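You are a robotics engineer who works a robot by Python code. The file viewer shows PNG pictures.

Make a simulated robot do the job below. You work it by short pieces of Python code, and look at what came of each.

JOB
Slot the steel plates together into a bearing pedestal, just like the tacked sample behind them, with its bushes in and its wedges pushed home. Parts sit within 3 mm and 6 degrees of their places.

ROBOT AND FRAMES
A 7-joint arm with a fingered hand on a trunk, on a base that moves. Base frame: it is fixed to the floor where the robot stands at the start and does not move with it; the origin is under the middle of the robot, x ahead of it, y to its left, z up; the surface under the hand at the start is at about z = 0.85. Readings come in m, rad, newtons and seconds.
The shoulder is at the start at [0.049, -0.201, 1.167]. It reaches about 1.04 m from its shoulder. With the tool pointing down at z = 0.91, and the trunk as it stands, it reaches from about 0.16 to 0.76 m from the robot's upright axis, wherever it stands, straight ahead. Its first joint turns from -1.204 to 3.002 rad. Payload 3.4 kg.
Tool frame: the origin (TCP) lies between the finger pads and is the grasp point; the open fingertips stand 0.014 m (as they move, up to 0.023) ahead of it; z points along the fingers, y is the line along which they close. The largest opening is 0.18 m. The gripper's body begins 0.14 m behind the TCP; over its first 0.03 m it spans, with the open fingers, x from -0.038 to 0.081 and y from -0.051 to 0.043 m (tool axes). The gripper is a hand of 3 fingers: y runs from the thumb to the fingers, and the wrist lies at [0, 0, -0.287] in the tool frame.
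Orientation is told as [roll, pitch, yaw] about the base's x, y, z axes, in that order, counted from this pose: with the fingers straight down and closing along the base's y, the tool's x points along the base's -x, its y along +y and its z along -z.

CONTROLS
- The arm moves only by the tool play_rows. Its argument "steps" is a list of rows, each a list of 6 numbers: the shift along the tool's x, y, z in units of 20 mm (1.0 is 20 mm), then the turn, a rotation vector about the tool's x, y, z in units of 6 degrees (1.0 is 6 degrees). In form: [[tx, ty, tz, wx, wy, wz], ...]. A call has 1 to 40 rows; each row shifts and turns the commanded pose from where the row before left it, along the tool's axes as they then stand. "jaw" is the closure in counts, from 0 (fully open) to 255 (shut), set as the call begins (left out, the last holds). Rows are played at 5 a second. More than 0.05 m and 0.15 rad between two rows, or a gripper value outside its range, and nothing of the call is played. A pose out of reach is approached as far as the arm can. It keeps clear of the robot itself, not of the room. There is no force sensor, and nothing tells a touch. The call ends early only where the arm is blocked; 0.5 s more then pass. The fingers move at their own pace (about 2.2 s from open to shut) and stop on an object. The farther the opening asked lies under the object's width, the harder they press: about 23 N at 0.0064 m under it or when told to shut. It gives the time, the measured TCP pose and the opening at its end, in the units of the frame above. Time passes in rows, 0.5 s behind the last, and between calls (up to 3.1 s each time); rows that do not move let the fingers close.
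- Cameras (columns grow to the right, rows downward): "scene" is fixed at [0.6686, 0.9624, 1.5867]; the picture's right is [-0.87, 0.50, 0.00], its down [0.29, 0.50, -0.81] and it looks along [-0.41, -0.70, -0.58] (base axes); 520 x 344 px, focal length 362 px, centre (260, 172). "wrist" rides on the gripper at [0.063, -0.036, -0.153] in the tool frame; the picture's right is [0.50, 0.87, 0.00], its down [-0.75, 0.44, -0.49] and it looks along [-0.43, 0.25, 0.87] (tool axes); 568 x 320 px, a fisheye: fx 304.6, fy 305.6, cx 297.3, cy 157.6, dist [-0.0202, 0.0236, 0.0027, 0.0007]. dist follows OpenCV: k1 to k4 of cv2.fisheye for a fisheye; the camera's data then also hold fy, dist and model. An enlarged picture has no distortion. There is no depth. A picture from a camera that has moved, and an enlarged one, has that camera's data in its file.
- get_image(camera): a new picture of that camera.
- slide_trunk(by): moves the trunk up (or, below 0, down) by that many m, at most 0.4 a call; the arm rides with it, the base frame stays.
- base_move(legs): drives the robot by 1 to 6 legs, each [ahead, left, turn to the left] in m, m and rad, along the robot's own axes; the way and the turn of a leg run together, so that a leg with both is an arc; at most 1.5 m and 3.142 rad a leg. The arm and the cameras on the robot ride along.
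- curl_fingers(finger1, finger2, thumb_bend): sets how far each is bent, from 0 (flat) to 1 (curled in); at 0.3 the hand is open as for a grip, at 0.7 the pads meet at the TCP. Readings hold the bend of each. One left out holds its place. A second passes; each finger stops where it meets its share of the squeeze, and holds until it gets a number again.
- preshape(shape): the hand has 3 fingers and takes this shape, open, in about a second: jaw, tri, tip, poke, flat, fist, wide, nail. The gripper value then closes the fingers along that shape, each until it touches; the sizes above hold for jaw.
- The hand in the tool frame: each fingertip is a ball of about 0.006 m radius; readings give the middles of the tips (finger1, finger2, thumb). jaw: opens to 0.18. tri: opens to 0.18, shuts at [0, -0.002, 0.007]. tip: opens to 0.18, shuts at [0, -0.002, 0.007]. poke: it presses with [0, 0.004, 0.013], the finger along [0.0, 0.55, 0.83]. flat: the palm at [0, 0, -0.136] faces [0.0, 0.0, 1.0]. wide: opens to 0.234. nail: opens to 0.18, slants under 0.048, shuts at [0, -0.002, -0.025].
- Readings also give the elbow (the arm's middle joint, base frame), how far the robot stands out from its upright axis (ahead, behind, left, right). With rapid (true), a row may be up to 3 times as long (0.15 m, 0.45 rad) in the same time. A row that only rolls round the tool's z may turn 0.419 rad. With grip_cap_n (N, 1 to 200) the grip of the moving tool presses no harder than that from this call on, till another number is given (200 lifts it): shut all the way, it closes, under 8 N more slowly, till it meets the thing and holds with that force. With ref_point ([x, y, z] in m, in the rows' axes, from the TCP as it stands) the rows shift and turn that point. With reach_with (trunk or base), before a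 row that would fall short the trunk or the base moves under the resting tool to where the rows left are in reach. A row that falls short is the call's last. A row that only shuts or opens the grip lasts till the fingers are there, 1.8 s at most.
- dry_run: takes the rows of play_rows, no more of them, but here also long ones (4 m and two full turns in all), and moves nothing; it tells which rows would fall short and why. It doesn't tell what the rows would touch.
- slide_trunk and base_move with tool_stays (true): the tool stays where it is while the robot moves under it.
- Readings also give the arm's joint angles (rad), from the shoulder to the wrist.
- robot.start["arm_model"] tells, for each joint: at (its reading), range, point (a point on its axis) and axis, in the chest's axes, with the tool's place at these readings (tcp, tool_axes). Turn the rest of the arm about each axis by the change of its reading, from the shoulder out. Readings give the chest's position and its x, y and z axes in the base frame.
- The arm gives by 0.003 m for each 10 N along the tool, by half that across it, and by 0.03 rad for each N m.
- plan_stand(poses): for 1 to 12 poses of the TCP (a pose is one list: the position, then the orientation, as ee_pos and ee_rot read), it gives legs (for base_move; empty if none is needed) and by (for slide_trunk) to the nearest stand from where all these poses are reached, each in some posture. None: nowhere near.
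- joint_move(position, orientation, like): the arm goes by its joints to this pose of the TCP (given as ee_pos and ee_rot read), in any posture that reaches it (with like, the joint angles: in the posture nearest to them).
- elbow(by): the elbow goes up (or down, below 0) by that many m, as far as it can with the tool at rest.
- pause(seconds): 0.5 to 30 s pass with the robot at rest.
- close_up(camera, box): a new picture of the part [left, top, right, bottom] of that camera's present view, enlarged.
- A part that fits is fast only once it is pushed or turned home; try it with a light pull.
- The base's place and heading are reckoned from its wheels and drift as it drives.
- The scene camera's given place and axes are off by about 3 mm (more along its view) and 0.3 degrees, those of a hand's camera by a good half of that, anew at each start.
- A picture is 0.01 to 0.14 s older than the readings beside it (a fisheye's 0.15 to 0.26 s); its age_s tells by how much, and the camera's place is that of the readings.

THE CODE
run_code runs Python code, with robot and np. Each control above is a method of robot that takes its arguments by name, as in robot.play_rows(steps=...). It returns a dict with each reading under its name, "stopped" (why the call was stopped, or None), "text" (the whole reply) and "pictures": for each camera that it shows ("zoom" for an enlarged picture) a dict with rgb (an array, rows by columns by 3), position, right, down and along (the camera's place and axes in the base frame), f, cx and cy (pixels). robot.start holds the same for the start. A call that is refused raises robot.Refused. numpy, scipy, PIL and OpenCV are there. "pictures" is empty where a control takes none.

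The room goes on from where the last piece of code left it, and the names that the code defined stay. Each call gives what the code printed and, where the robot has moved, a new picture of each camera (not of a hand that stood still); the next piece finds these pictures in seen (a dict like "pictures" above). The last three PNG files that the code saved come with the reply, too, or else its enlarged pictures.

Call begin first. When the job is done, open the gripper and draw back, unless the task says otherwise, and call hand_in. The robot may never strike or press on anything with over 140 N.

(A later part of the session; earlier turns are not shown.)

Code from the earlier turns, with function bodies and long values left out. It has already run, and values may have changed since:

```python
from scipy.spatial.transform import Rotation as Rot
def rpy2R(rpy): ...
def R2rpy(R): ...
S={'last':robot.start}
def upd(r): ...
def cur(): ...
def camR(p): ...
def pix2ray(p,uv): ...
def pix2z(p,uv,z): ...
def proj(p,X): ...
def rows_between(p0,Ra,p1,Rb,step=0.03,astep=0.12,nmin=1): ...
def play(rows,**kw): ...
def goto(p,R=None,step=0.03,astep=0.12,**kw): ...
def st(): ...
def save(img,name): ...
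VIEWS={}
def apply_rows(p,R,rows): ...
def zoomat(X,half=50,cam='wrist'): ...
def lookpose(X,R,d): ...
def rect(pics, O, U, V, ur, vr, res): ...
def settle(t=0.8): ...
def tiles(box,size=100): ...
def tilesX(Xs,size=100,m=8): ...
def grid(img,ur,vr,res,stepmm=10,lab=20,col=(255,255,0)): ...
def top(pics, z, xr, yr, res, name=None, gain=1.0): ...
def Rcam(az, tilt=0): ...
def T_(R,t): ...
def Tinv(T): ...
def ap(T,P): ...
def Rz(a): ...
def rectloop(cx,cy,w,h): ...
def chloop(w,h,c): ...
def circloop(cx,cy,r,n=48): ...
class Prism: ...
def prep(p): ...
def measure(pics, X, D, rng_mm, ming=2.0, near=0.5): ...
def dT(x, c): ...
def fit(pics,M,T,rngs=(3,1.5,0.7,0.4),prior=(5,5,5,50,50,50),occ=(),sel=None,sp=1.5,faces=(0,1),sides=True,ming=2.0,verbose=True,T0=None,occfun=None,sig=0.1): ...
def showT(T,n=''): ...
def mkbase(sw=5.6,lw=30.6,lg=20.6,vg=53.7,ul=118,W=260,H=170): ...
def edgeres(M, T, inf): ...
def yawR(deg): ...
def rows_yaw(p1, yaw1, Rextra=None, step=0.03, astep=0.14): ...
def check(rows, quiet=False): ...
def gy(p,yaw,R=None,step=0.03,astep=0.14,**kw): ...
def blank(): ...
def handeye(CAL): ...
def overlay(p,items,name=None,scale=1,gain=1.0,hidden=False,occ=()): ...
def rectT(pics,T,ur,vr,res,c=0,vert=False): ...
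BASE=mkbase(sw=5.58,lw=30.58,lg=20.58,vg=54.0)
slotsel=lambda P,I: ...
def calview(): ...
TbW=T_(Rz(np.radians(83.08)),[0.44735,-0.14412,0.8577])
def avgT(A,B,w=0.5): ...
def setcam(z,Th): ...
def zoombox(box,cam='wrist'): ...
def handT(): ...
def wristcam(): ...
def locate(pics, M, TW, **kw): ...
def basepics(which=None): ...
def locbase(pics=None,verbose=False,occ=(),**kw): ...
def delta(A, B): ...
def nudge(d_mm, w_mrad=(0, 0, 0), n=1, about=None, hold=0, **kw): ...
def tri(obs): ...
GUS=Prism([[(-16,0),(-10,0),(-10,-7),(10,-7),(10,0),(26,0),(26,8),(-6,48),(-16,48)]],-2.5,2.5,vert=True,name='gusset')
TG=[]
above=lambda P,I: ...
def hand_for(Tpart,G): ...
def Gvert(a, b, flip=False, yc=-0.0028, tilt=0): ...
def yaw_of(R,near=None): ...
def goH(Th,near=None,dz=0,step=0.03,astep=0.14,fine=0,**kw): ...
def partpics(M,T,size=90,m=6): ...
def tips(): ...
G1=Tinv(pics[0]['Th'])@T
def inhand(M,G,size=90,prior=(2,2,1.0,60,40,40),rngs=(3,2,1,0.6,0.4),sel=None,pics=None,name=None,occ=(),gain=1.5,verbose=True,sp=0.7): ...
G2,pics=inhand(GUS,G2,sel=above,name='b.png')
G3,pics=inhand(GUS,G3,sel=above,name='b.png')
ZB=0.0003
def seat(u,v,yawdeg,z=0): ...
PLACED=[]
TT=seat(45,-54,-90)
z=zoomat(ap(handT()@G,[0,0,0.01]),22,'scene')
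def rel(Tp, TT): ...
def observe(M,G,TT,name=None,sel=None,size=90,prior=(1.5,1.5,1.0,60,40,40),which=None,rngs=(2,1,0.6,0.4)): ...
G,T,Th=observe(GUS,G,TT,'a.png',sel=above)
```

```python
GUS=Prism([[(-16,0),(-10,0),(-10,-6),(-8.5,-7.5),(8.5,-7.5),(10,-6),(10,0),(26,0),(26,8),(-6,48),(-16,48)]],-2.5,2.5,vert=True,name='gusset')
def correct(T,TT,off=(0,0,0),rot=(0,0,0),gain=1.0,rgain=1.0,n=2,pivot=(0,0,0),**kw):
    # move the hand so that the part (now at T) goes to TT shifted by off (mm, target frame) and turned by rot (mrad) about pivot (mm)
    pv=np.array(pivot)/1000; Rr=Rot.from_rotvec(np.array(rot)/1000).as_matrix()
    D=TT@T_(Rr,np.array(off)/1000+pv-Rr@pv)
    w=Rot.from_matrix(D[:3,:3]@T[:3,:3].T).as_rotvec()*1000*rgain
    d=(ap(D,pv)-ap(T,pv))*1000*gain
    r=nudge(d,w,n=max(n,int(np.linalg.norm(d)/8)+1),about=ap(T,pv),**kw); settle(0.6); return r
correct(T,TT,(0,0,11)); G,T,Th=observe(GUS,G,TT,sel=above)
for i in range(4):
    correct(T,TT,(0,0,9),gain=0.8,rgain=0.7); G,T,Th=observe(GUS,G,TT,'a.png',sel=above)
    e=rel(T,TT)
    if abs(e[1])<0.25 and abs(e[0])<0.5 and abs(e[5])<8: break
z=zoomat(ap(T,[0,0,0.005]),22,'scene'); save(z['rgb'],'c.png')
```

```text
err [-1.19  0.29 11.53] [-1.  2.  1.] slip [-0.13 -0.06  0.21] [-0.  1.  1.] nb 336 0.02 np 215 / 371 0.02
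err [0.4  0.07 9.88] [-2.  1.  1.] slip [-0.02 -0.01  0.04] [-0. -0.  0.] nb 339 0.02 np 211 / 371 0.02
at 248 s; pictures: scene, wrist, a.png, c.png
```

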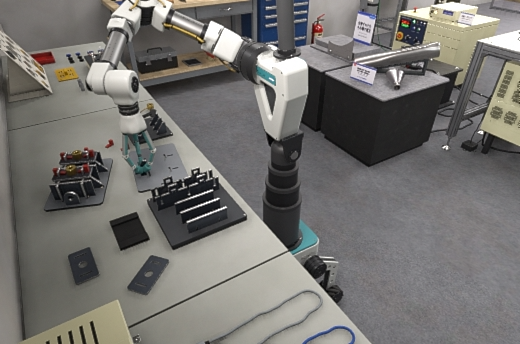

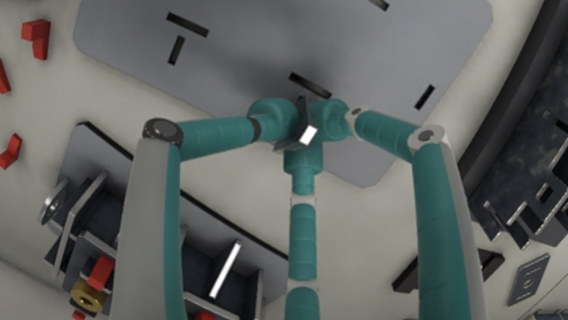

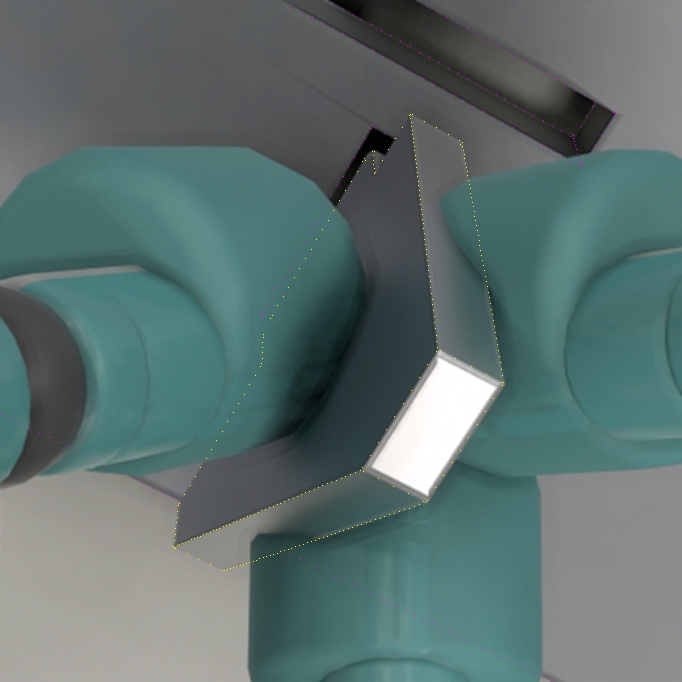

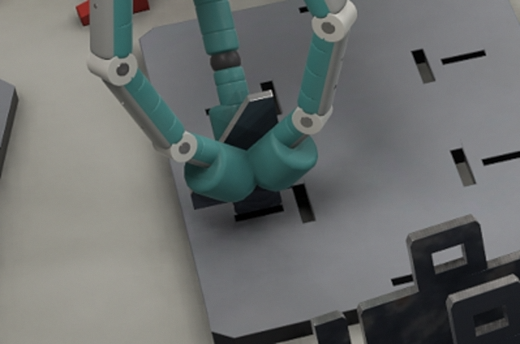

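```python
def tmove(TT,d,n=2,**kw):
    r=nudge(TT[:3,:3]@np.array(d,float),n=n,**kw); settle(0.6); return r
tmove(TT,[-0.2,0,-2]); G,T,Th=observe(GUS,G,TT,sel=above)
tmove(TT,[0,0,-2]); G,T,Th=observe(GUS,G,TT,'a.png',sel=above)
```

```text
err [-0.22  0.26  7.41] [-2.  2.  1.] slip [ 0.01  0.01 -0.06] [-0.  0.  0.] nb 332 0.02 np 207 / 371 0.03
err [0.3  0.08 5.43] [-3.  2.  1.] slip [ 0.02  0.02 -0.07] [-0.  0.  0.] nb 330 0.02 np 195 / 371 0.02
at 250 s; pictures: scene, wrist, a.png
```

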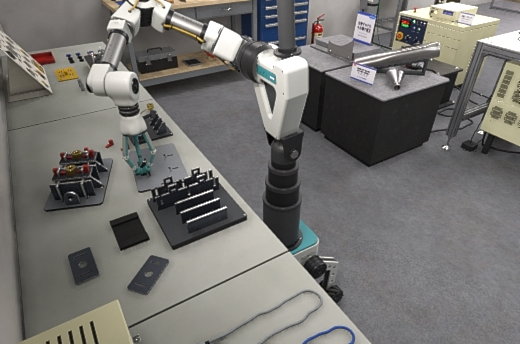

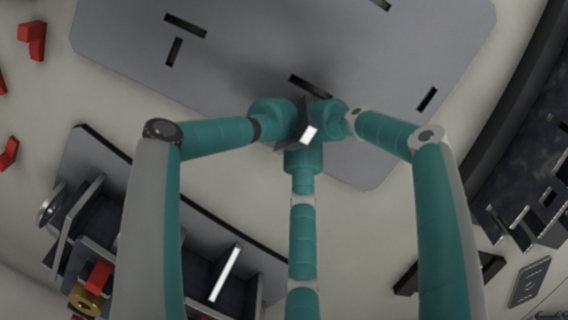

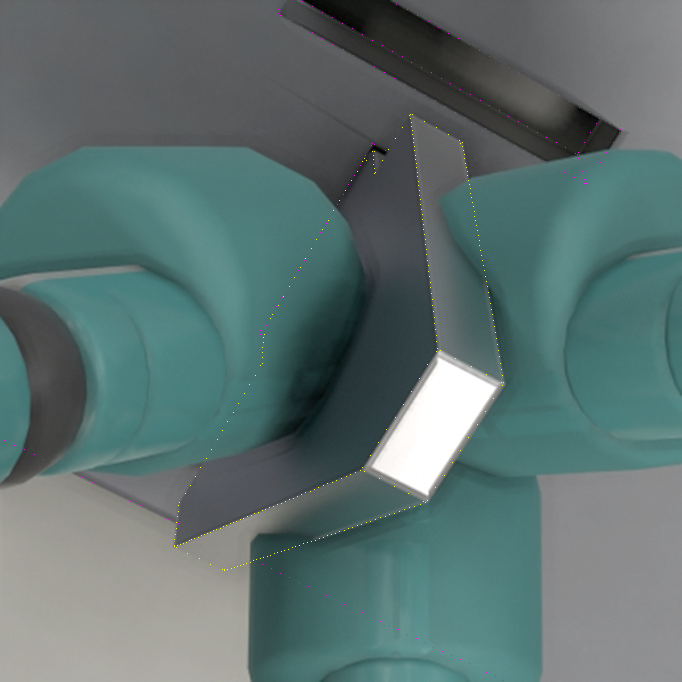

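```python
tmove(TT,[0,0,-2.7]); G,T,Th=observe(GUS,G,TT,sel=above)
tmove(TT,[0,0,-rel(T,TT)[2]-0.3]); G,T,Th=observe(GUS,G,TT,'a.png',sel=above)
```

```text
err [0.09 0.57 3.  ] [-15.  -1.   2.] slip [ 0.09 -0.24 -0.07] [-12.  -2.   1.] nb 325 0.02 np 202 / 371 0.02
err [ 0.26  0.23 -0.47] [-3.  1.  0.] slip [-0.01  0.27 -0.02] [12.  2. -2.] nb 319 0.02 np 195 / 336 0.03
at 253 s; pictures: scene, wrist, a.png
```

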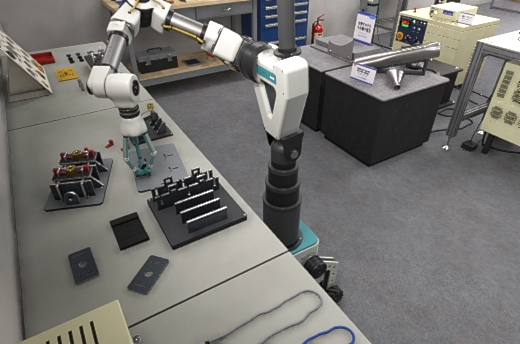

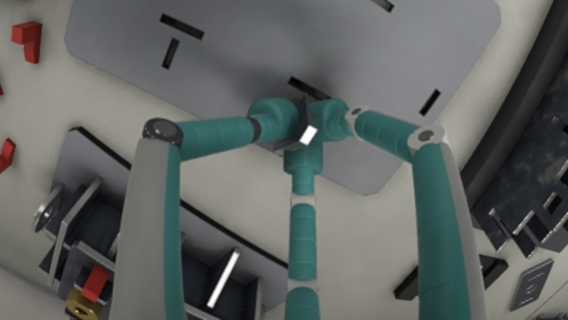

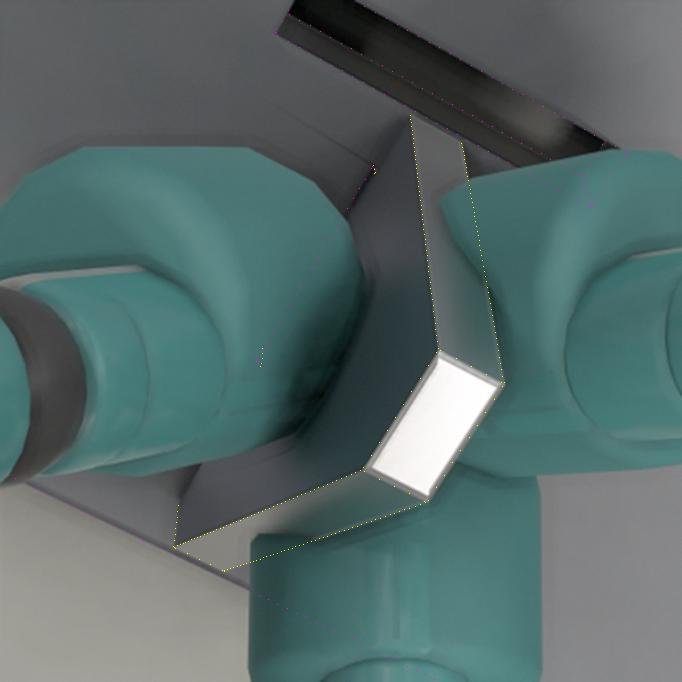

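```python
def release(jaw=215,t=0.8):
    play([[0.]*6],jaw=jaw); settle(t)
def checkpart(M,TT,name=None,sel=None,size=90,prior=(1.5,1.5,1.0,30,30,30),which=None):
    G=Tinv(S['W']@T_(cur()[1],cur()[0]))@TT
    return observe(M,G,TT,name,sel,size,prior,which)[1]
release(); T=checkpart(GUS,TT,sel=above)
nudge([0,0,45],n=4); settle(); T=checkpart(GUS,TT,'a.png',sel=above)
PLACED.append((GUS,TT))
nudge([0,0,60],n=3)
```

```text
err [-0.02 -0.48 -0.47] [4. 3. 1.] slip [ 0.08 -0.78 -1.14] [-1.  0.  1.] nb 315 0.05 np 293 / 371 0.03
err [ 0.09 -0.24 -0.82] [-0.  1.  1.] slip [ 0.68  0.27 -0.01] [-1.  1.  2.] nb 308 0.02 np 309 / 336 0.04
at 259 s; pictures: scene, wrist, a.png
```

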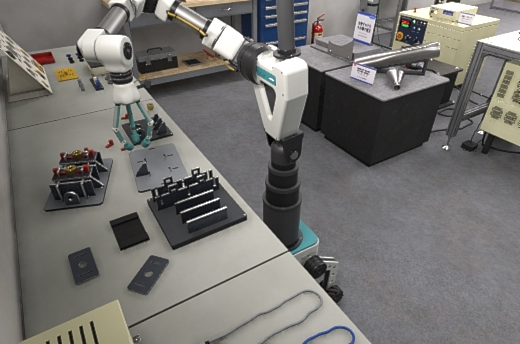

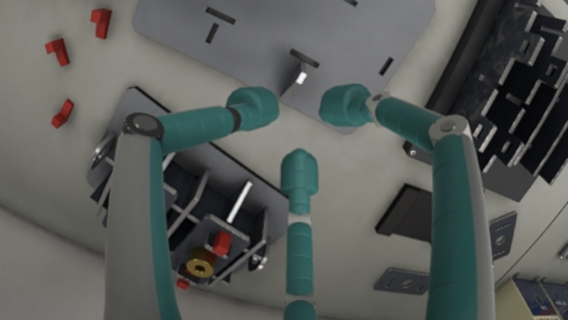

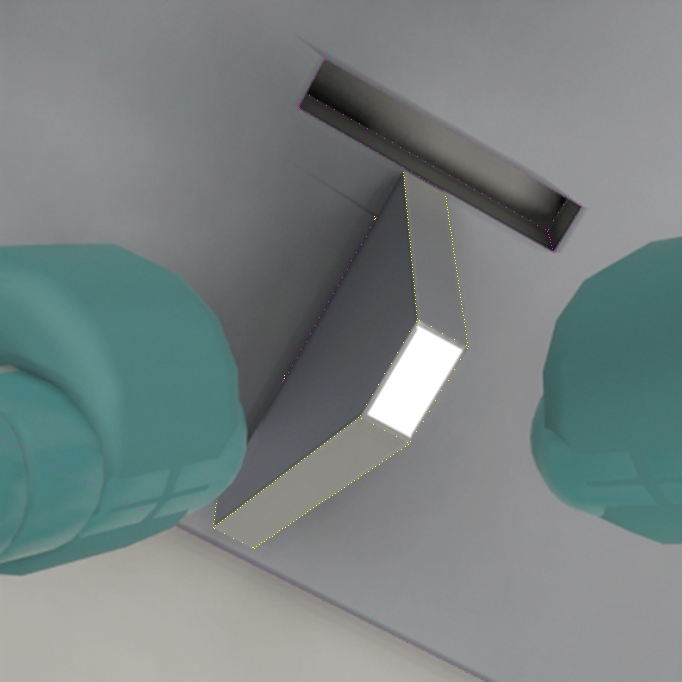

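```python
def pick(M,Tp,Gd,sel,near=0,jaw=215,zsafe=0.10,zpre=0.05,lift=80,occ=(),size=90,name='a.png'):
    goH(hand_for(Tp,Gd),near=near,dz=zsafe,jaw=jaw)
    goH(hand_for(Tp,Gd),dz=zpre,fine=1); settle(0.6)
    pics=partpics(M,Tp,size); T,inf=fit(pics,M,Tp,sel=sel,prior=(2,2,1,3,3,10),rngs=(2.5,1.2,0.6,0.4),sp=0.7,occ=occ)
    if inf['n']<0.35*inf['nv'] or np.linalg.norm(inf['x'][:3])>3: 
        overlay(pics[0],[(M,T)],name,1.2,1.5); raise RuntimeError('poor fit')
    D=hand_for(T,Gd); Th=pics[0]['Th']; d=delta(Th,hand_for(Tp,Gd)); d[:2]=delta(Th,D)[:2]
    nudge(d[:3],d[3:],n=5); settle(0.6)
    for i in range(3):
        pics=partpics(M,Tp,size); T,inf=fit(pics,M,Tp,sel=sel,prior=(2,2,0.7,3,3,10),rngs=(2.5,1.2,0.6,0.4),sp=0.7,occ=occ,verbose=False)
        Th=pics[0]['Th']; G=Tinv(Th)@T; e=rel(G,Gd); print('pregrasp',np.round(e,1))
        if abs(e[1])<0.6 and abs(e[0])<1.2 and abs(e[2])<1.5 and abs(e[5])<12: break
        d=delta(Th,hand_for(T,Gd)); nudge(d[:3]*0.8,d[3:]*0.7); settle(0.6)
    play([[0.]*6],jaw=255,grip_cap_n=6); settle(0.5); play([[0.]*6],jaw=255,grip_cap_n=200); settle(0.8); tips()
    nudge([0,0,15],n=6); nudge([0,0,lift-15],n=5); settle(0.6)
    G,pics=inhand(M,G,sel=sel,name=name,size=size)
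    return G
def insert(M,G,TT,tab,sel,near=None,zsafe=0.10,zpre=0.03,size=90,tolx=0.6,toly=0.25,tolr=8,name='b.png',which=None):
    goH(hand_for(TT,G),near=near,dz=zsafe); goH(hand_for(TT,G),dz=zpre,fine=1); settle(0.6)
    ob=lambda G,nm=None: observe(M,G,TT,nm,sel,size,which=which)
    G,T,Th=ob(G)
    correct(T,TT,(0,0,tab+3.5)); G,T,Th=ob(G)
    for i in range(7):
        correct(T,TT,(0,0,tab+1.2),gain=0.7,rgain=0.7); G,T,Th=ob(G)
        e=rel(T,TT); yb=e[1]+e[3]*tab/1000
        if abs(yb)<toly and abs(e[0])<tolx and abs(e[5])<tolr: break
    zc=e[2]
    tmove(TT,[0,0,tab-0.7-zc]); zc=tab-0.7; G,T,Th=ob(G)
    tmove(TT,[0,0,-1.8]); zc-=1.8; G,T,Th=ob(G,name); S['G']=G
    if rel(T,TT)[2]>tab-1.7: print('NOT IN'); return G,T,False
    while rel(T,TT)[2]>0.1:
        z0=rel(T,TT)[2]; dz=min(3.0,z0+0.6); e=rel(T,TT)
        tmove(TT,[0,0.3*e[3]*0.02,-dz]); G,T,Th=ob(G,name); S['G']=G
        if z0-rel(T,TT)[2]<dz-1.5 and rel(T,TT)[2]>0.3: print('STUCK'); return G,T,False
    return G,T,True
Gg=Gvert(-1.5,21,yc=-0.0019)
G=pick(GUS,TG[1],Gg,above)
TT=seat(-45,-54,-90)
G,T,ok=insert(GUS,G,TT,7.5,above)
```

```text
gusset inl 243 / 372 / 372 rms 0.058 dx [-0.44  0.07 -0.81  0.21  0.19  3.37] sd [0.2  0.13 0.63 1.79 1.75 2.48]
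pregrasp [ 1.2 -0.5 -0.3 -0.5 -6.6  4.2]
pregrasp [-1.   0.   0.6  3.3  0.5  5.6]
w 0.004 tips [[3.1, 5.4, 6.9], [-3.8, 4.4, 6.7], [0.3, -6.5, 6.3]]
gusset inl 222 / 225 / 371 rms 0.031 dx [  1.5    0.3    0.27  -8.25   8.69 -37.85] sd [0.19 0.12 0.44 2.07 1.79 2.52]
inhand t [-1.8  -1.77 27.08] rpy deg [ 179.72   -0.53 -178.15]
err [ 1.24  2.2  29.46] [-3.  7. -9.] slip [ 0.16 -0.03 -0.16] [-8.  5. -7.] nb 394 0.04 np 217 / 371 0.02
err [ 0.19 -0.7  11.25] [-7.  1.  0.] slip [ 0.16  0.09 -0.32] [-0. -1. -1.] nb 361 0.04 np 220 / 371 0.04
err [0.66 0.44 8.49] [ 0. -1. -1.] slip [ 0.09  0.06 -0.23] [ 0.  0. -0.] nb 363 0.04 np 215 / 371 0.04
err [0.73 0.51 8.42] [ 0. -1. -1.] slip [ 0.05  0.04 -0.11] [ 0. -0. -0.] nb 364 0.04 np 216 / 371 0.04
err [0.1  0.42 7.83] [ 1. -0. -1.] slip [ 0.02  0.02 -0.04] [ 0.  0. -0.] nb 345 0.04 np 212 / 371 0.03
err [0.68 0.81 8.33] [ 1.  0. -1.] slip [ 0.01 -0.01 -0.02] [-0. -0.  0.] nb 336 0.04 np 218 / 371 0.04
err [-0.38 -0.31  8.94] [ 1.  2. -0.] slip [-0.07 -0.03  0.11] [0. 0. 1.] nb 322 0.04 np 212 / 371 0.04
err [0.3  0.21 8.47] [ 2.  1. -0.] slip [0.03 0.02 0.  ] [ 0. -0. -0.] nb 326 0.03 np 216 / 371 0.04
err [-0.73 -0.1   7.49] [2. 3. 3.] slip [-0.31 -0.17  0.46] [-1.  2.  3.] nb 318 0.03 np 209 / 371 0.03
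err [-0.07 -0.15  6.34] [1. 1. 3.] slip [-0.08 -0.04  0.22] [0. 0. 0.] nb 349 0.04 np 208 / 371 0.03
NOT IN
at 293 s; pictures: scene, wrist, a.png, b.png
```

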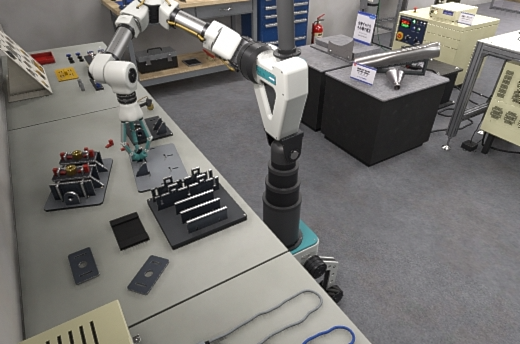

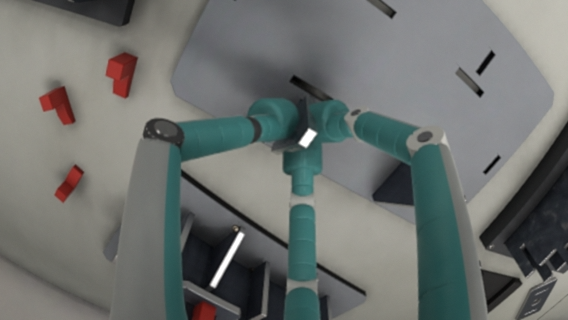

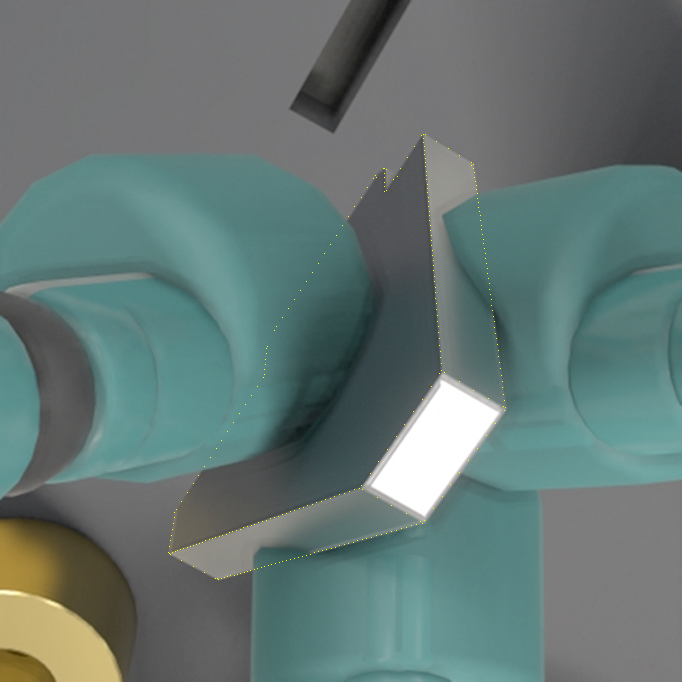

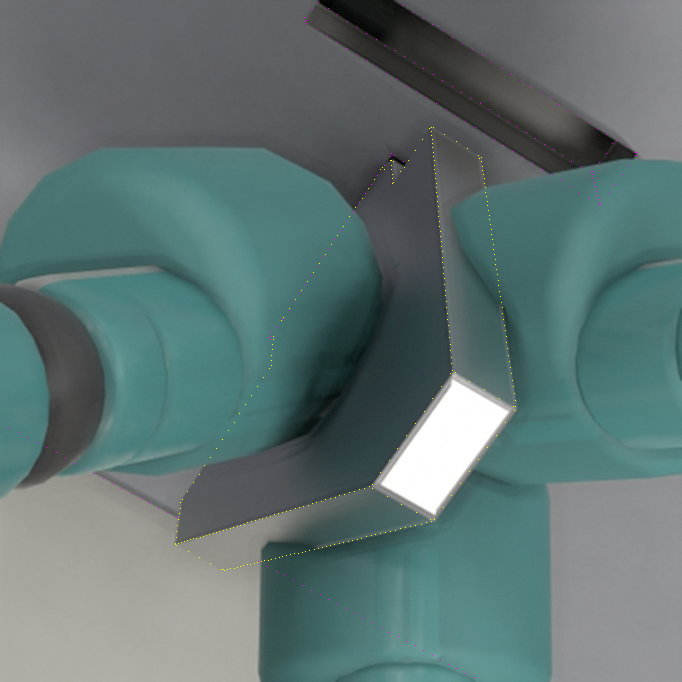

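```python
tmove(TT,[0,0,-1.5]); G,T,Th=observe(GUS,G,TT,'a.png',sel=above)
```

```text
err [-0.26 -0.69  5.67] [-0.  2.  2.] slip [0.   0.03 0.03] [-0. -0.  0.] nb 339 0.05 np 207 / 371 0.03
at 294 s; pictures: scene, wrist, a.png
```

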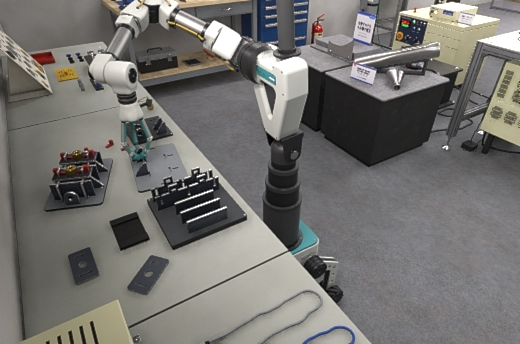

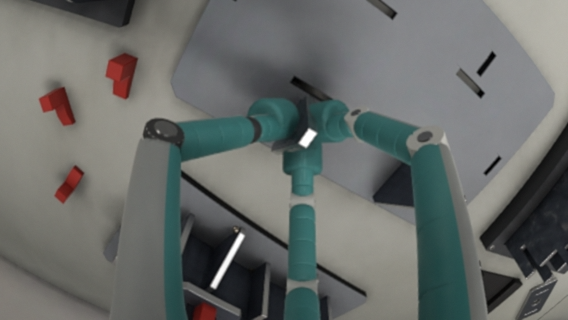

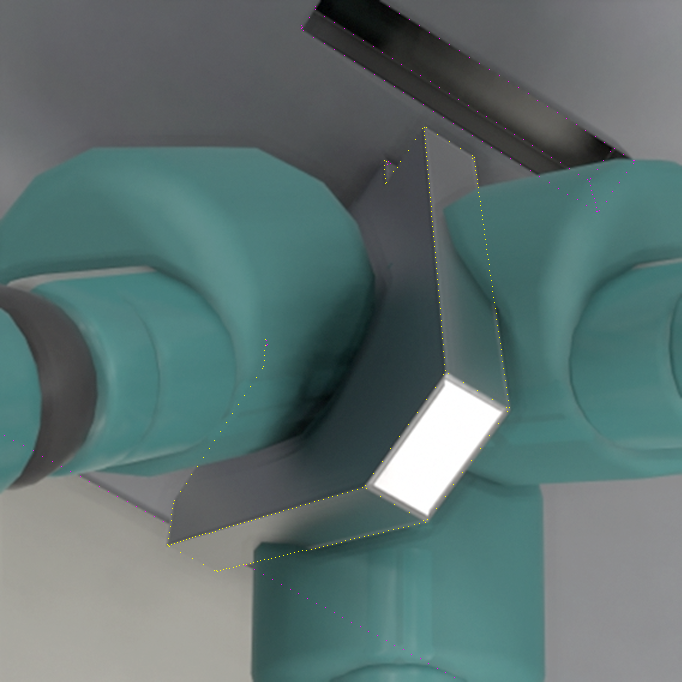

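```python
z=zoomat(ap(T,[0,0,0.005]),18,'scene'); save(z['rgb'],'c.png')
tmove(TT,[0,0.7,0]); G,T,Th=observe(GUS,G,TT,'a.png',sel=above); st()
```

```text
err [-0.51  0.02  5.45] [-2. -9.  2.] slip [ 0.22 -0.04  0.08] [ -2. -10.  -1.] nb 339 0.04 np 213 / 371 0.03
pos [0.4924, -0.1929, 0.8898] rot [0.013, -0.015, -0.078] w 0.0045 t 294.9 q [-0.848, 2.346, 0.759, 1.887, -1.246, 1.129, 2.496]
at 295 s; pictures: scene, wrist, c.png, a.png
```

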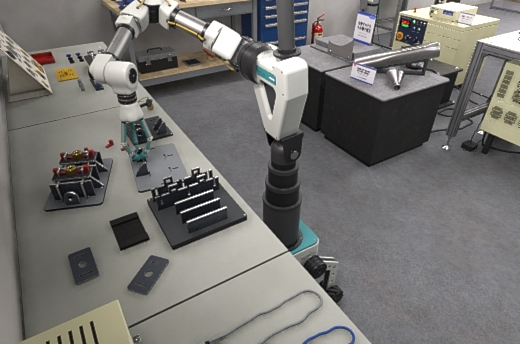

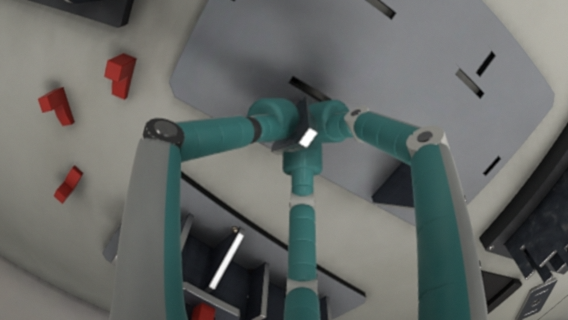

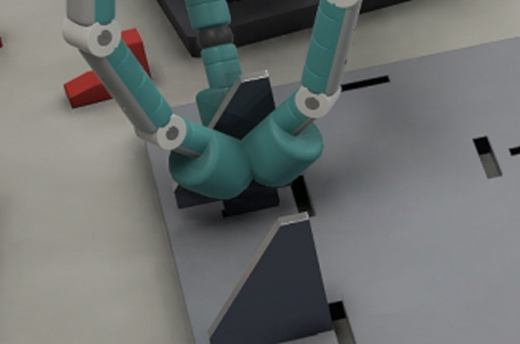

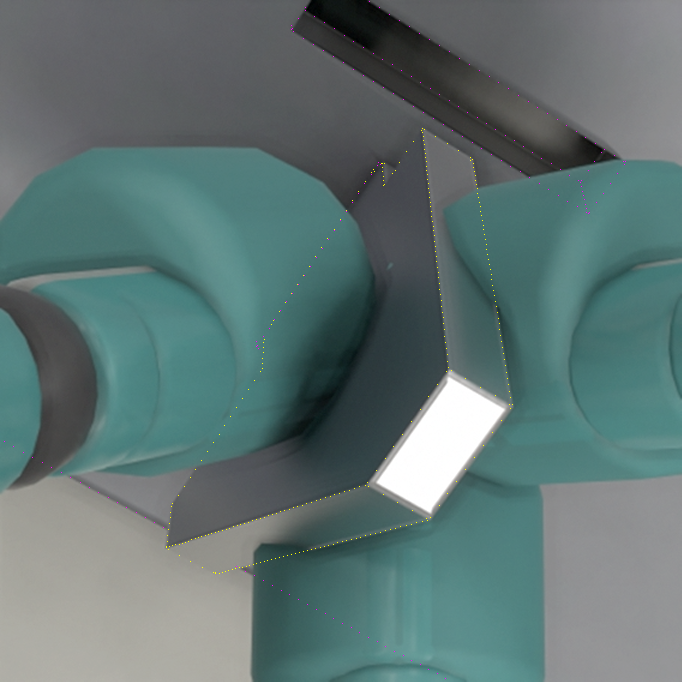

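```python
tmove(TT,[0.7,0,0]); G,T,Th=observe(GUS,G,TT,'a.png',sel=above); st()
tmove(TT,[0,0,-1]); G,T,Th=observe(GUS,G,TT,'a.png',sel=above); st()
```

```text
err [-0.15  0.45  5.91] [0. 0. 2.] slip [-0.2   0.01  0.01] [ 2.  8. -0.] nb 350 0.03 np 210 / 371 0.03
pos [0.4937, -0.1936, 0.8907] rot [0.013, -0.014, -0.078] w 0.0045 t 296.1 q [-0.848, 2.346, 0.759, 1.883, -1.246, 1.129, 2.494]
err [-0.29 -0.05  4.99] [ 1. -6.  1.] slip [ 0.17  0.04 -0.04] [ 0. -7. -0.] nb 307 0.04 np 209 / 371 0.03
pos [0.4938, -0.1934, 0.89] rot [0.013, -0.015, -0.078] w 0.0045 t 297.2 q [-0.848, 2.346, 0.757, 1.887, -1.246, 1.127, 2.496]
at 297 s; pictures: scene, wrist, a.png
```

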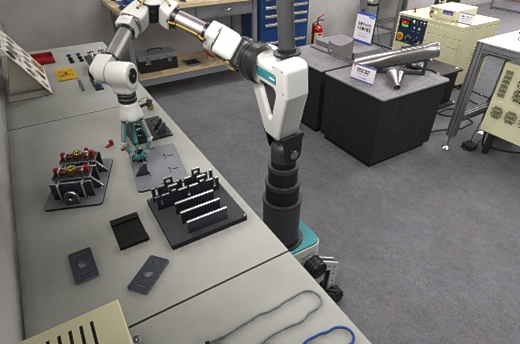

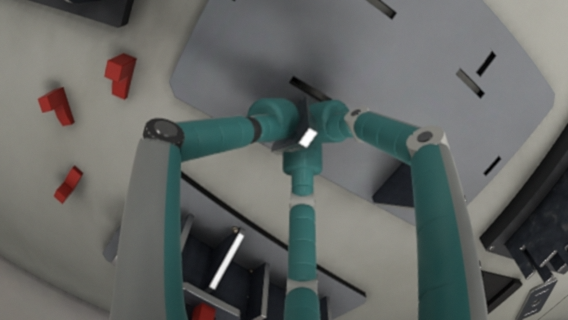

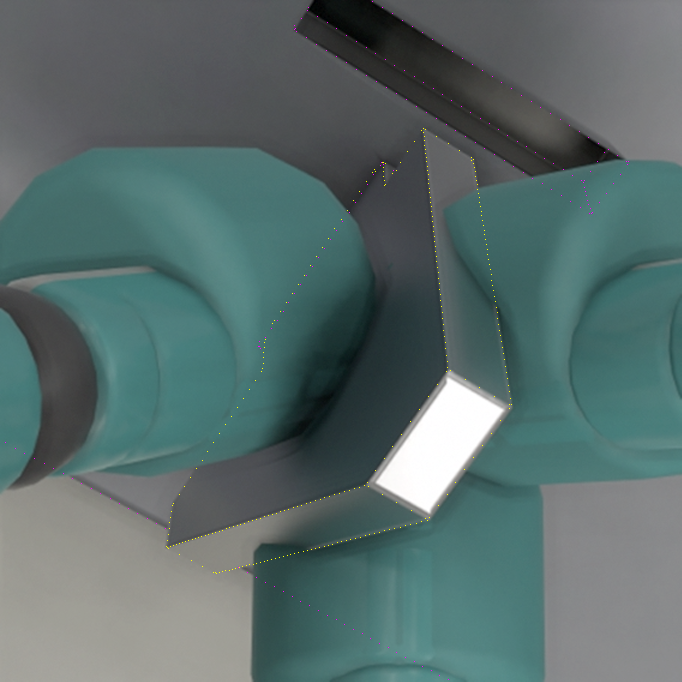

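```python
tmove(TT,[0.3,0,-2.5]); G,T,Th=observe(GUS,G,TT,'a.png',sel=above)
tmove(TT,[0,0,-2.5]); G,T,Th=observe(GUS,G,TT,'a.png',sel=above)
```

```text
err [0.45 0.54 2.1 ] [-1.  2.  2.] slip [-0.17 -0.03 -0.04] [-1.  8.  1.] nb 320 0.04 np 206 / 371 0.03
err [ 0.5   0.65 -1.59] [-10.  -2.   0.] slip [ 0.21 -0.19 -0.13] [-9. -4. -2.] nb 312 0.04 np 202 / 333 0.03
at 300 s; pictures: scene, wrist, a.png
```

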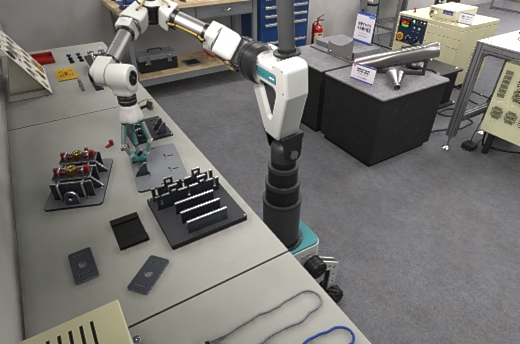

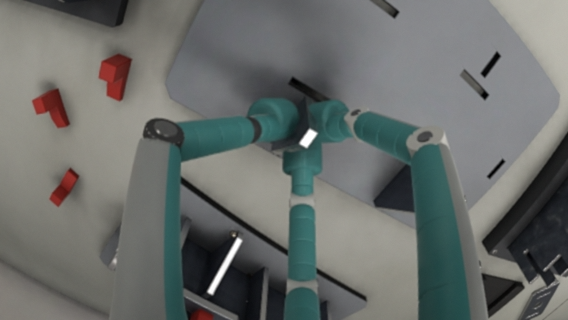

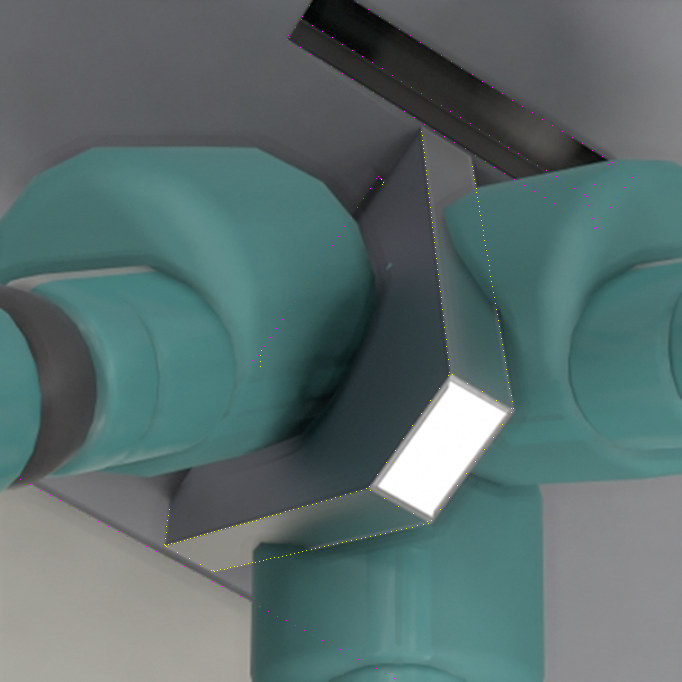

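```python
release(); nudge([0,0,45],n=4); settle(); T=checkpart(GUS,TT,'a.png',sel=above)
PLACED.append((GUS,TT))
nudge([0,0,60],n=3)
def observe(M,G,TT,name=None,sel=None,size=90,prior=None,which=None,rngs=(2,1,0.6,0.4)):
    pp=partpics(M,S['W']@T_(cur()[1],cur()[0])@G,size); bp=basepics(which); pics=pp+bp
    Th,inf=locate(pics,BASE,TbW,faces=(1,),sides=False,rngs=(3,1.5,0.7,0.4),sel=slotsel,sp=0.7,verbose=False,occ=PLACED+[(M,pics[0]['Th']@G)],prior=(2,2,2,2.5,2.5,4))
    if prior is None:
        T,i2=fit(pp,M,Th@G,T0=Th@S['G0'],sel=sel,prior=(2,2,0.1,60,40,60),rngs=rngs,sp=0.7,occ=PLACED+[(BASE,TbW)],verbose=False)
    else:
        T,i2=fit(pp,M,Th@G,sel=sel,prior=prior,rngs=rngs,sp=0.7,occ=PLACED+[(BASE,TbW)],verbose=False)
    G1=Tinv(Th)@T; e=rel(T,TT)
    print('err',np.round(e[:3],2),np.round(e[3:],0),'slip',np.round(rel(G1,G)[:3],2),np.round(rel(G1,G)[3:],0),'nb',inf['n'],'%.2f'%inf['rms'],'np',i2['n'],'/',i2['nv'],'%.2f'%i2['rms'])
    if name:
        z=min(pp,key=lambda p:np.abs(proj(p,T[:3,3])-284).max()); overlay(z,[(M,T),(BASE,TbW)]+PLACED,name,scale=1.2,gain=1.3)
    S['obs']=(Th,T,pics)
    return G1,T,Th
def pick(M,Tp,Gd,sel,near=0,jaw=215,zsafe=0.10,zpre=0.05,lift=80,occ=(),size=90,name='a.png'):
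    goH(hand_for(Tp,Gd),near=near,dz=zsafe,jaw=jaw)
    goH(hand_for(Tp,Gd),dz=zpre,fine=1); settle(0.6)
    pics=partpics(M,Tp,size); T,inf=fit(pics,M,Tp,sel=sel,prior=(2,2,0.3,3,3,10),rngs=(2.5,1.2,0.6,0.4),sp=0.7,occ=occ)
    if inf['n']<0.35*inf['nv'] or np.linalg.norm(inf['x'][:3])>3: 
        overlay(pics[0],[(M,T)],name,1.2,1.5); raise RuntimeError('poor fit')
    D=hand_for(T,Gd); Th=pics[0]['Th']; d=delta(Th,hand_for(Tp,Gd)); d[:2]=delta(Th,D)[:2]
    nudge(d[:3],d[3:],n=5); settle(0.6)
    for i in range(3):
        pics=partpics(M,Tp,size); T,inf=fit(pics,M,Tp,sel=sel,prior=(2,2,0.2,3,3,10),rngs=(2.5,1.2,0.6,0.4),sp=0.7,occ=occ,verbose=False)
        Th=pics[0]['Th']; G=Tinv(Th)@T; e=rel(G,Gd); print('pregrasp',np.round(e,1))
        if abs(e[1])<0.6 and abs(e[0])<1.3 and abs(e[2])<1.5 and abs(e[5])<12 or i==2: break
        d=delta(Th,hand_for(T,Gd)); nudge(d[:3]*0.8,d[3:]*0.7); settle(0.6)
    play([[0.]*6],jaw=255,grip_cap_n=6); settle(0.5); play([[0.]*6],jaw=255,grip_cap_n=200); settle(0.8); tips()
    nudge([0,0,15],n=6); nudge([0,0,lift-15],n=5); settle(0.6)
    G,pics=inhand(M,G,sel=sel,name=name,size=size,prior=(2,2,0.15,60,40,60)); S['G0']=G
    return G
def seatdown(M,G,TT,sel,size=90,name='b.png',which=None,T=None):
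    ob=lambda G,nm=None: observe(M,G,TT,nm,sel,size,which=which)
    if T is None: G,T,Th=ob(G,name)
    lag=0
    while rel(T,TT)[2]>0.0:
        e=rel(T,TT); z0=e[2]; dz=min(2.5,z0+0.7)
        tmove(TT,[np.clip(-0.5*e[0]-0.015*e[4],-0.4,0.4),np.clip(-0.4*e[1]+0.015*e[3],-0.4,0.4),-dz]); G,T,Th=ob(G,name); S['G']=G
        lag=max(0,lag+dz-(z0-rel(T,TT)[2]))
        if lag>2.0:
            if rel(T,TT)[2]>0.7: print('STUCK lag',lag); return G,T,False
            break
    return G,T,True
def insert(M,G,TT,tab,sel,near=None,zsafe=0.10,zpre=0.03,size=90,tolx=0.6,toly=0.25,tolr=8,name='b.png',which=None):
    goH(hand_for(TT,G),near=near,dz=zsafe); goH(hand_for(TT,G),dz=zpre,fine=1); settle(0.6)
    ob=lambda G,nm=None: observe(M,G,TT,nm,sel,size,which=which)
    G,T,Th=ob(G)
    correct(T,TT,(0,0,tab+3.5)); G,T,Th=ob(G)
    for i in range(7):
        correct(T,TT,(0,0,tab+1.2),gain=0.7,rgain=0.7); G,T,Th=ob(G)
        e=rel(T,TT); yb=e[1]+e[3]*tab/1000
        if abs(yb)<toly and abs(e[0])<tolx and abs(e[5])<tolr: break
    return seatdown(M,G,TT,sel,size,name,which,T)
G=pick(GUS,TG[2],Gg,above,name='b.png')
TT=seat(-45,54,90)
G,T,ok=insert(GUS,G,TT,7.5,above,near=180,name='c.png'); print(ok)
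```

```text
err [ 0.06  0.39 -1.  ] [0. 2. 2.] slip [-0.16  0.98 -0.33] [-2.  1.  4.] nb 326 0.05 np 286 / 343 0.04
gusset inl 247 / 361 / 372 rms 0.066 dx [-0.01  0.52 -0.07 -0.44 -0.29  2.72] sd [0.11 0.07 0.29 1.9  2.04 3.  ]
pregrasp [-0.7 -0.7 -1.1  3.3  0.   5.2]
pregrasp [ 0.1  0.8 -0.1  1.7 -0.7 -3.2]
pregrasp [-1.  -0.3  0.7  1.6  0.9  0.1]
w 0.0041 tips [[2.9, 4.9, 7.2], [-4.2, 5.4, 6.5], [0.5, -7.3, 5.9]]
gusset inl 215 / 215 / 371 rms 0.047 dx [ 0.78  0.51 -0.   -2.57 -2.35 -1.46] sd [0.08 0.05 0.14 2.15 1.9  2.61]
inhand t [-1.29 -1.71 27.27] rpy deg [ 179.94    0.08 -179.92]
err [ 0.48 -0.14 30.82] [2. 3. 2.] slip [-0.03  0.03 -0.01] [-5.  0.  1.] nb 371 0.02 np 216 / 371 0.03
err [-1.89 -1.17 11.87] [1. 2. 1.] slip [-0.    0.01  0.01] [ 0. -0. -0.] nb 329 0.02 np 210 / 371 0.04
err [-0.83 -0.69 10.62] [-5. -5. -6.] slip [-0.01 -0.   -0.  ] [-0.  0.  0.] nb 332 0.02 np 211 / 371 0.03
err [ 0.46 -0.21  8.95] [-1.  2.  3.] slip [ 0.01  0.   -0.  ] [ 0. -0. -0.] nb 338 0.02 np 213 / 371 0.04
err [0.28 0.41 6.65] [-2.  2.  3.] slip [ 0.01 -0.    0.  ] [-0. -0. -0.] nb 336 0.02 np 218 / 371 0.04
err [0.04 0.51 3.33] [ -4. -11.   1.] slip [ 0.29 -0.01 -0.  ] [ -1. -13.  -2.] nb 328 0.02 np 215 / 371 0.04
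err [0.57 0.52 1.96] [-7. -0.  0.] slip [-0.22 -0.07  0.01] [-3. 10. -0.] nb 325 0.02 np 215 / 371 0.04
err [ 0.1   0.23 -0.47] [-2. -4.  0.] slip [ 0.09  0.1  -0.  ] [ 4. -4.  0.] nb 319 0.03 np 205 / 356 0.04
True
at 340 s; pictures: scene, wrist, a.png, b.png, c.png
```

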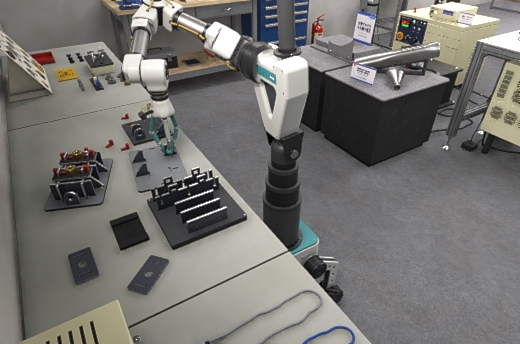

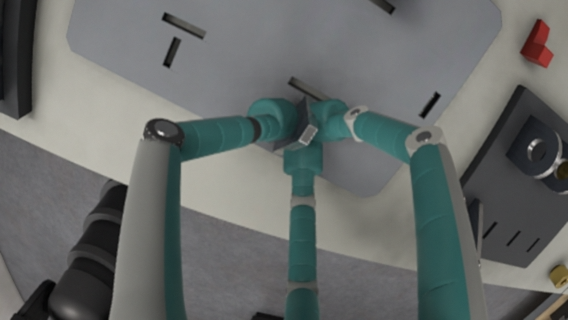

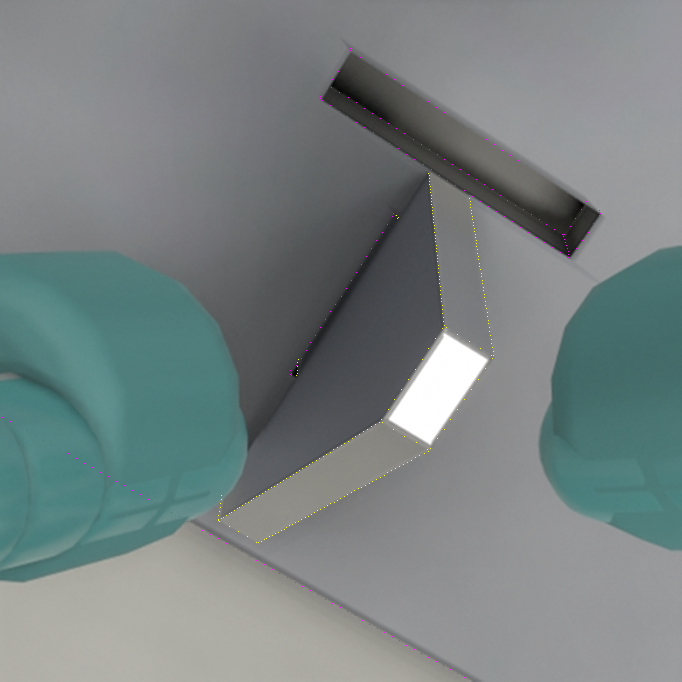

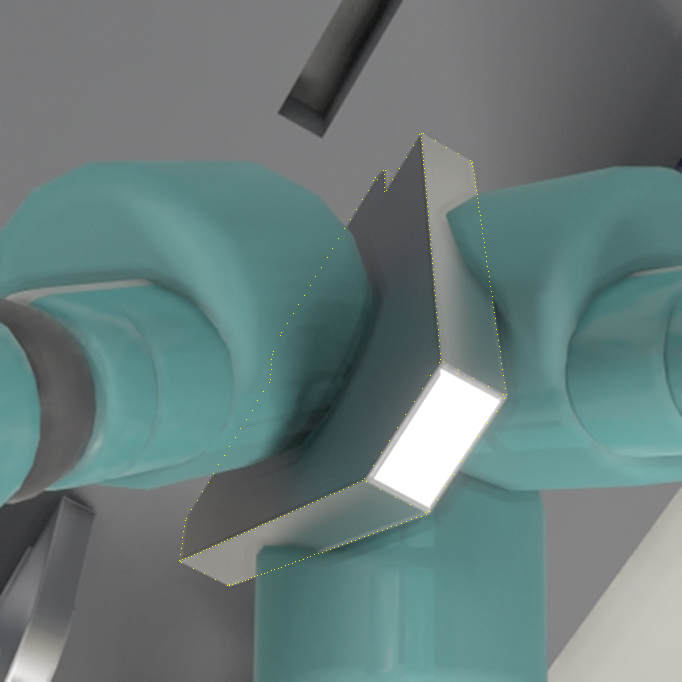

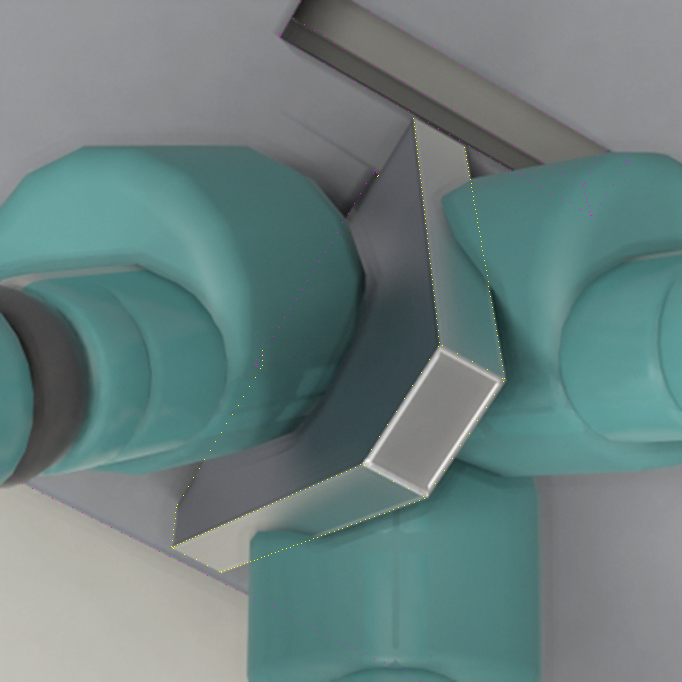

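```python
release(); nudge([0,0,45],n=4); settle(); T=checkpart(GUS,TT,sel=above)
PLACED.append((GUS,TT))
nudge([0,0,60],n=3)
G=pick(GUS,TG[3],Gg,above,name='b.png')
TT=seat(45,54,90)
G,T,ok=insert(GUS,G,TT,7.5,above,near=180,name='b.png'); print(ok)
if ok:
    release(); nudge([0,0,45],n=4); settle(); T=checkpart(GUS,TT,'b.png',sel=above)
    PLACED.append((GUS,TT)); nudge([0,0,60],n=3)
```

```text
err [-0.19 -0.39 -0.19] [ 1. -0. -0.] slip [-0.66 -1.17 -0.85] [ 0.  1. -0.] nb 355 0.04 np 353 / 372 0.05
gusset inl 256 / 349 / 372 rms 0.061 dx [ 0.02 -0.13 -0.06 -0.03 -0.06  0.71] sd [0.1  0.07 0.29 1.85 2.01 3.06]
pregrasp [-0.3 -0.1  1.1 -1.8  1.6 -5.6]
w 0.0022 tips [[3.8, 5.2, 7.5], [-3.1, 4.4, 7.2], [0.2, -7.3, 7.1]]
gusset inl 208 / 208 / 371 rms 0.040 dx [-0.04  0.53 -0.03 -0.71 12.86 42.08] sd [0.08 0.05 0.15 2.29 2.06 2.52]
inhand t [-0.91 -1.47 26.96] rpy deg [179.89  -0.83 177.91]
err [ 0.63  0.46 28.46] [-4.  0. 14.] slip [-0.16 -0.02 -0.  ] [-6.  1. 11.] nb 302 0.05 np 208 / 371 0.04
err [-0.04  0.96 10.44] [-3. -4. -6.] slip [ 0.11  0.04 -0.  ] [ 2. -2. -3.] nb 319 0.05 np 205 / 371 0.04
err [ 0.54 -0.39  9.19] [-3. -5. -6.] slip [ 0. -0.  0.] [-0. -0. -0.] nb 316 0.05 np 207 / 371 0.04
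err [-0.52 -0.58  9.03] [-0.  2.  3.] slip [-0. -0. -0.] [-0.  0. -0.] nb 312 0.05 np 201 / 371 0.04
err [-0.66  0.04  8.67] [-0.  2.  3.] slip [0.01 0.   0.  ] [ 0. -0. -0.] nb 303 0.04 np 205 / 371 0.04
err [0.01 0.15 8.63] [-1.  2.  3.] slip [-0. -0. -0.] [-0.  0.  0.] nb 305 0.04 np 211 / 371 0.04
err [-0.19  0.74  6.18] [-1.  2.  3.] slip [ 0.01 -0.    0.  ] [-0. -0. -0.] nb 311 0.05 np 209 / 371 0.05
err [ 0.14 -0.21  3.89] [-1.  3.  3.] slip [-0.01 -0.    0.  ] [-0.  0.  1.] nb 301 0.05 np 208 / 371 0.04
err [-0.03  0.37  1.59] [-3.  1.  3.] slip [ 0.04 -0.02  0.  ] [-1. -2.  0.] nb 303 0.05 np 206 / 372 0.05
err [ 0.25 -0.25 -0.66] [3. 2. 2.] slip [-0.07  0.18  0.  ] [ 5.  2. -1.] nb 292 0.05 np 187 / 336 0.03
True
err [ 0.17 -0.25 -0.28] [ 2. -1.  0.] slip [-0.08 -1.37 -0.94] [0. 0. 1.] nb 341 0.06 np 361 / 372 0.05
at 387 s; pictures: scene, wrist, b.png
```

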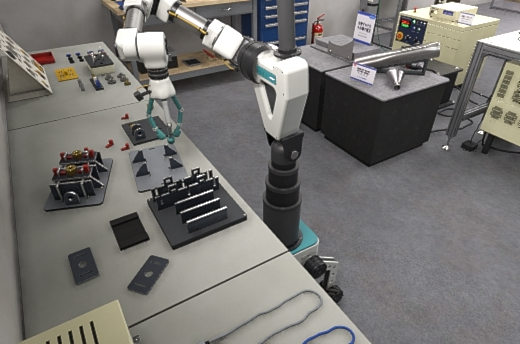

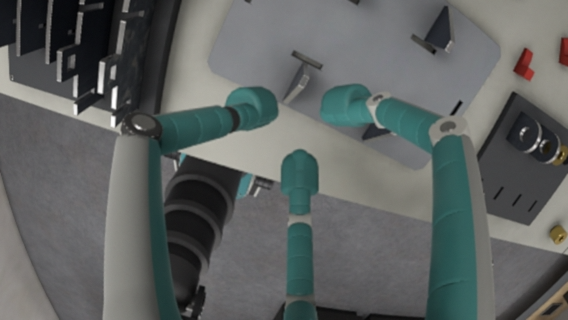

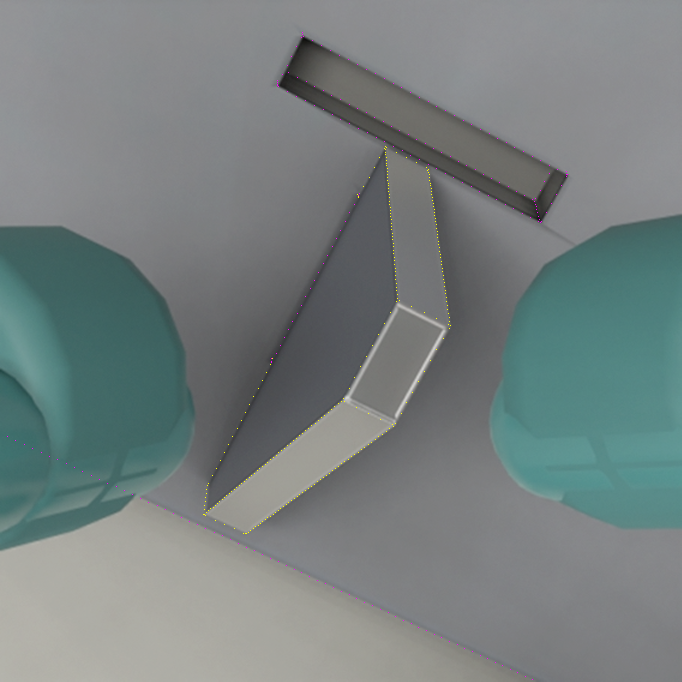

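```python
TL0=T_(Rz(np.radians(1.2)),[0.4518,-0.3955,0.860])
im=rectT(VIEWS['r1'],TL0,(-0.035,0.035),(-0.01,0.06),0.0001,c=-0.0025,vert=True); im=(255*(im/255.)**(1/1.6)).astype(np.uint8)
save(grid(im,(-0.035,0.035),(-0.06,0.01),0.0001,2,10),'a.png')
```

```text
at 387 s; pictures: a.png
```

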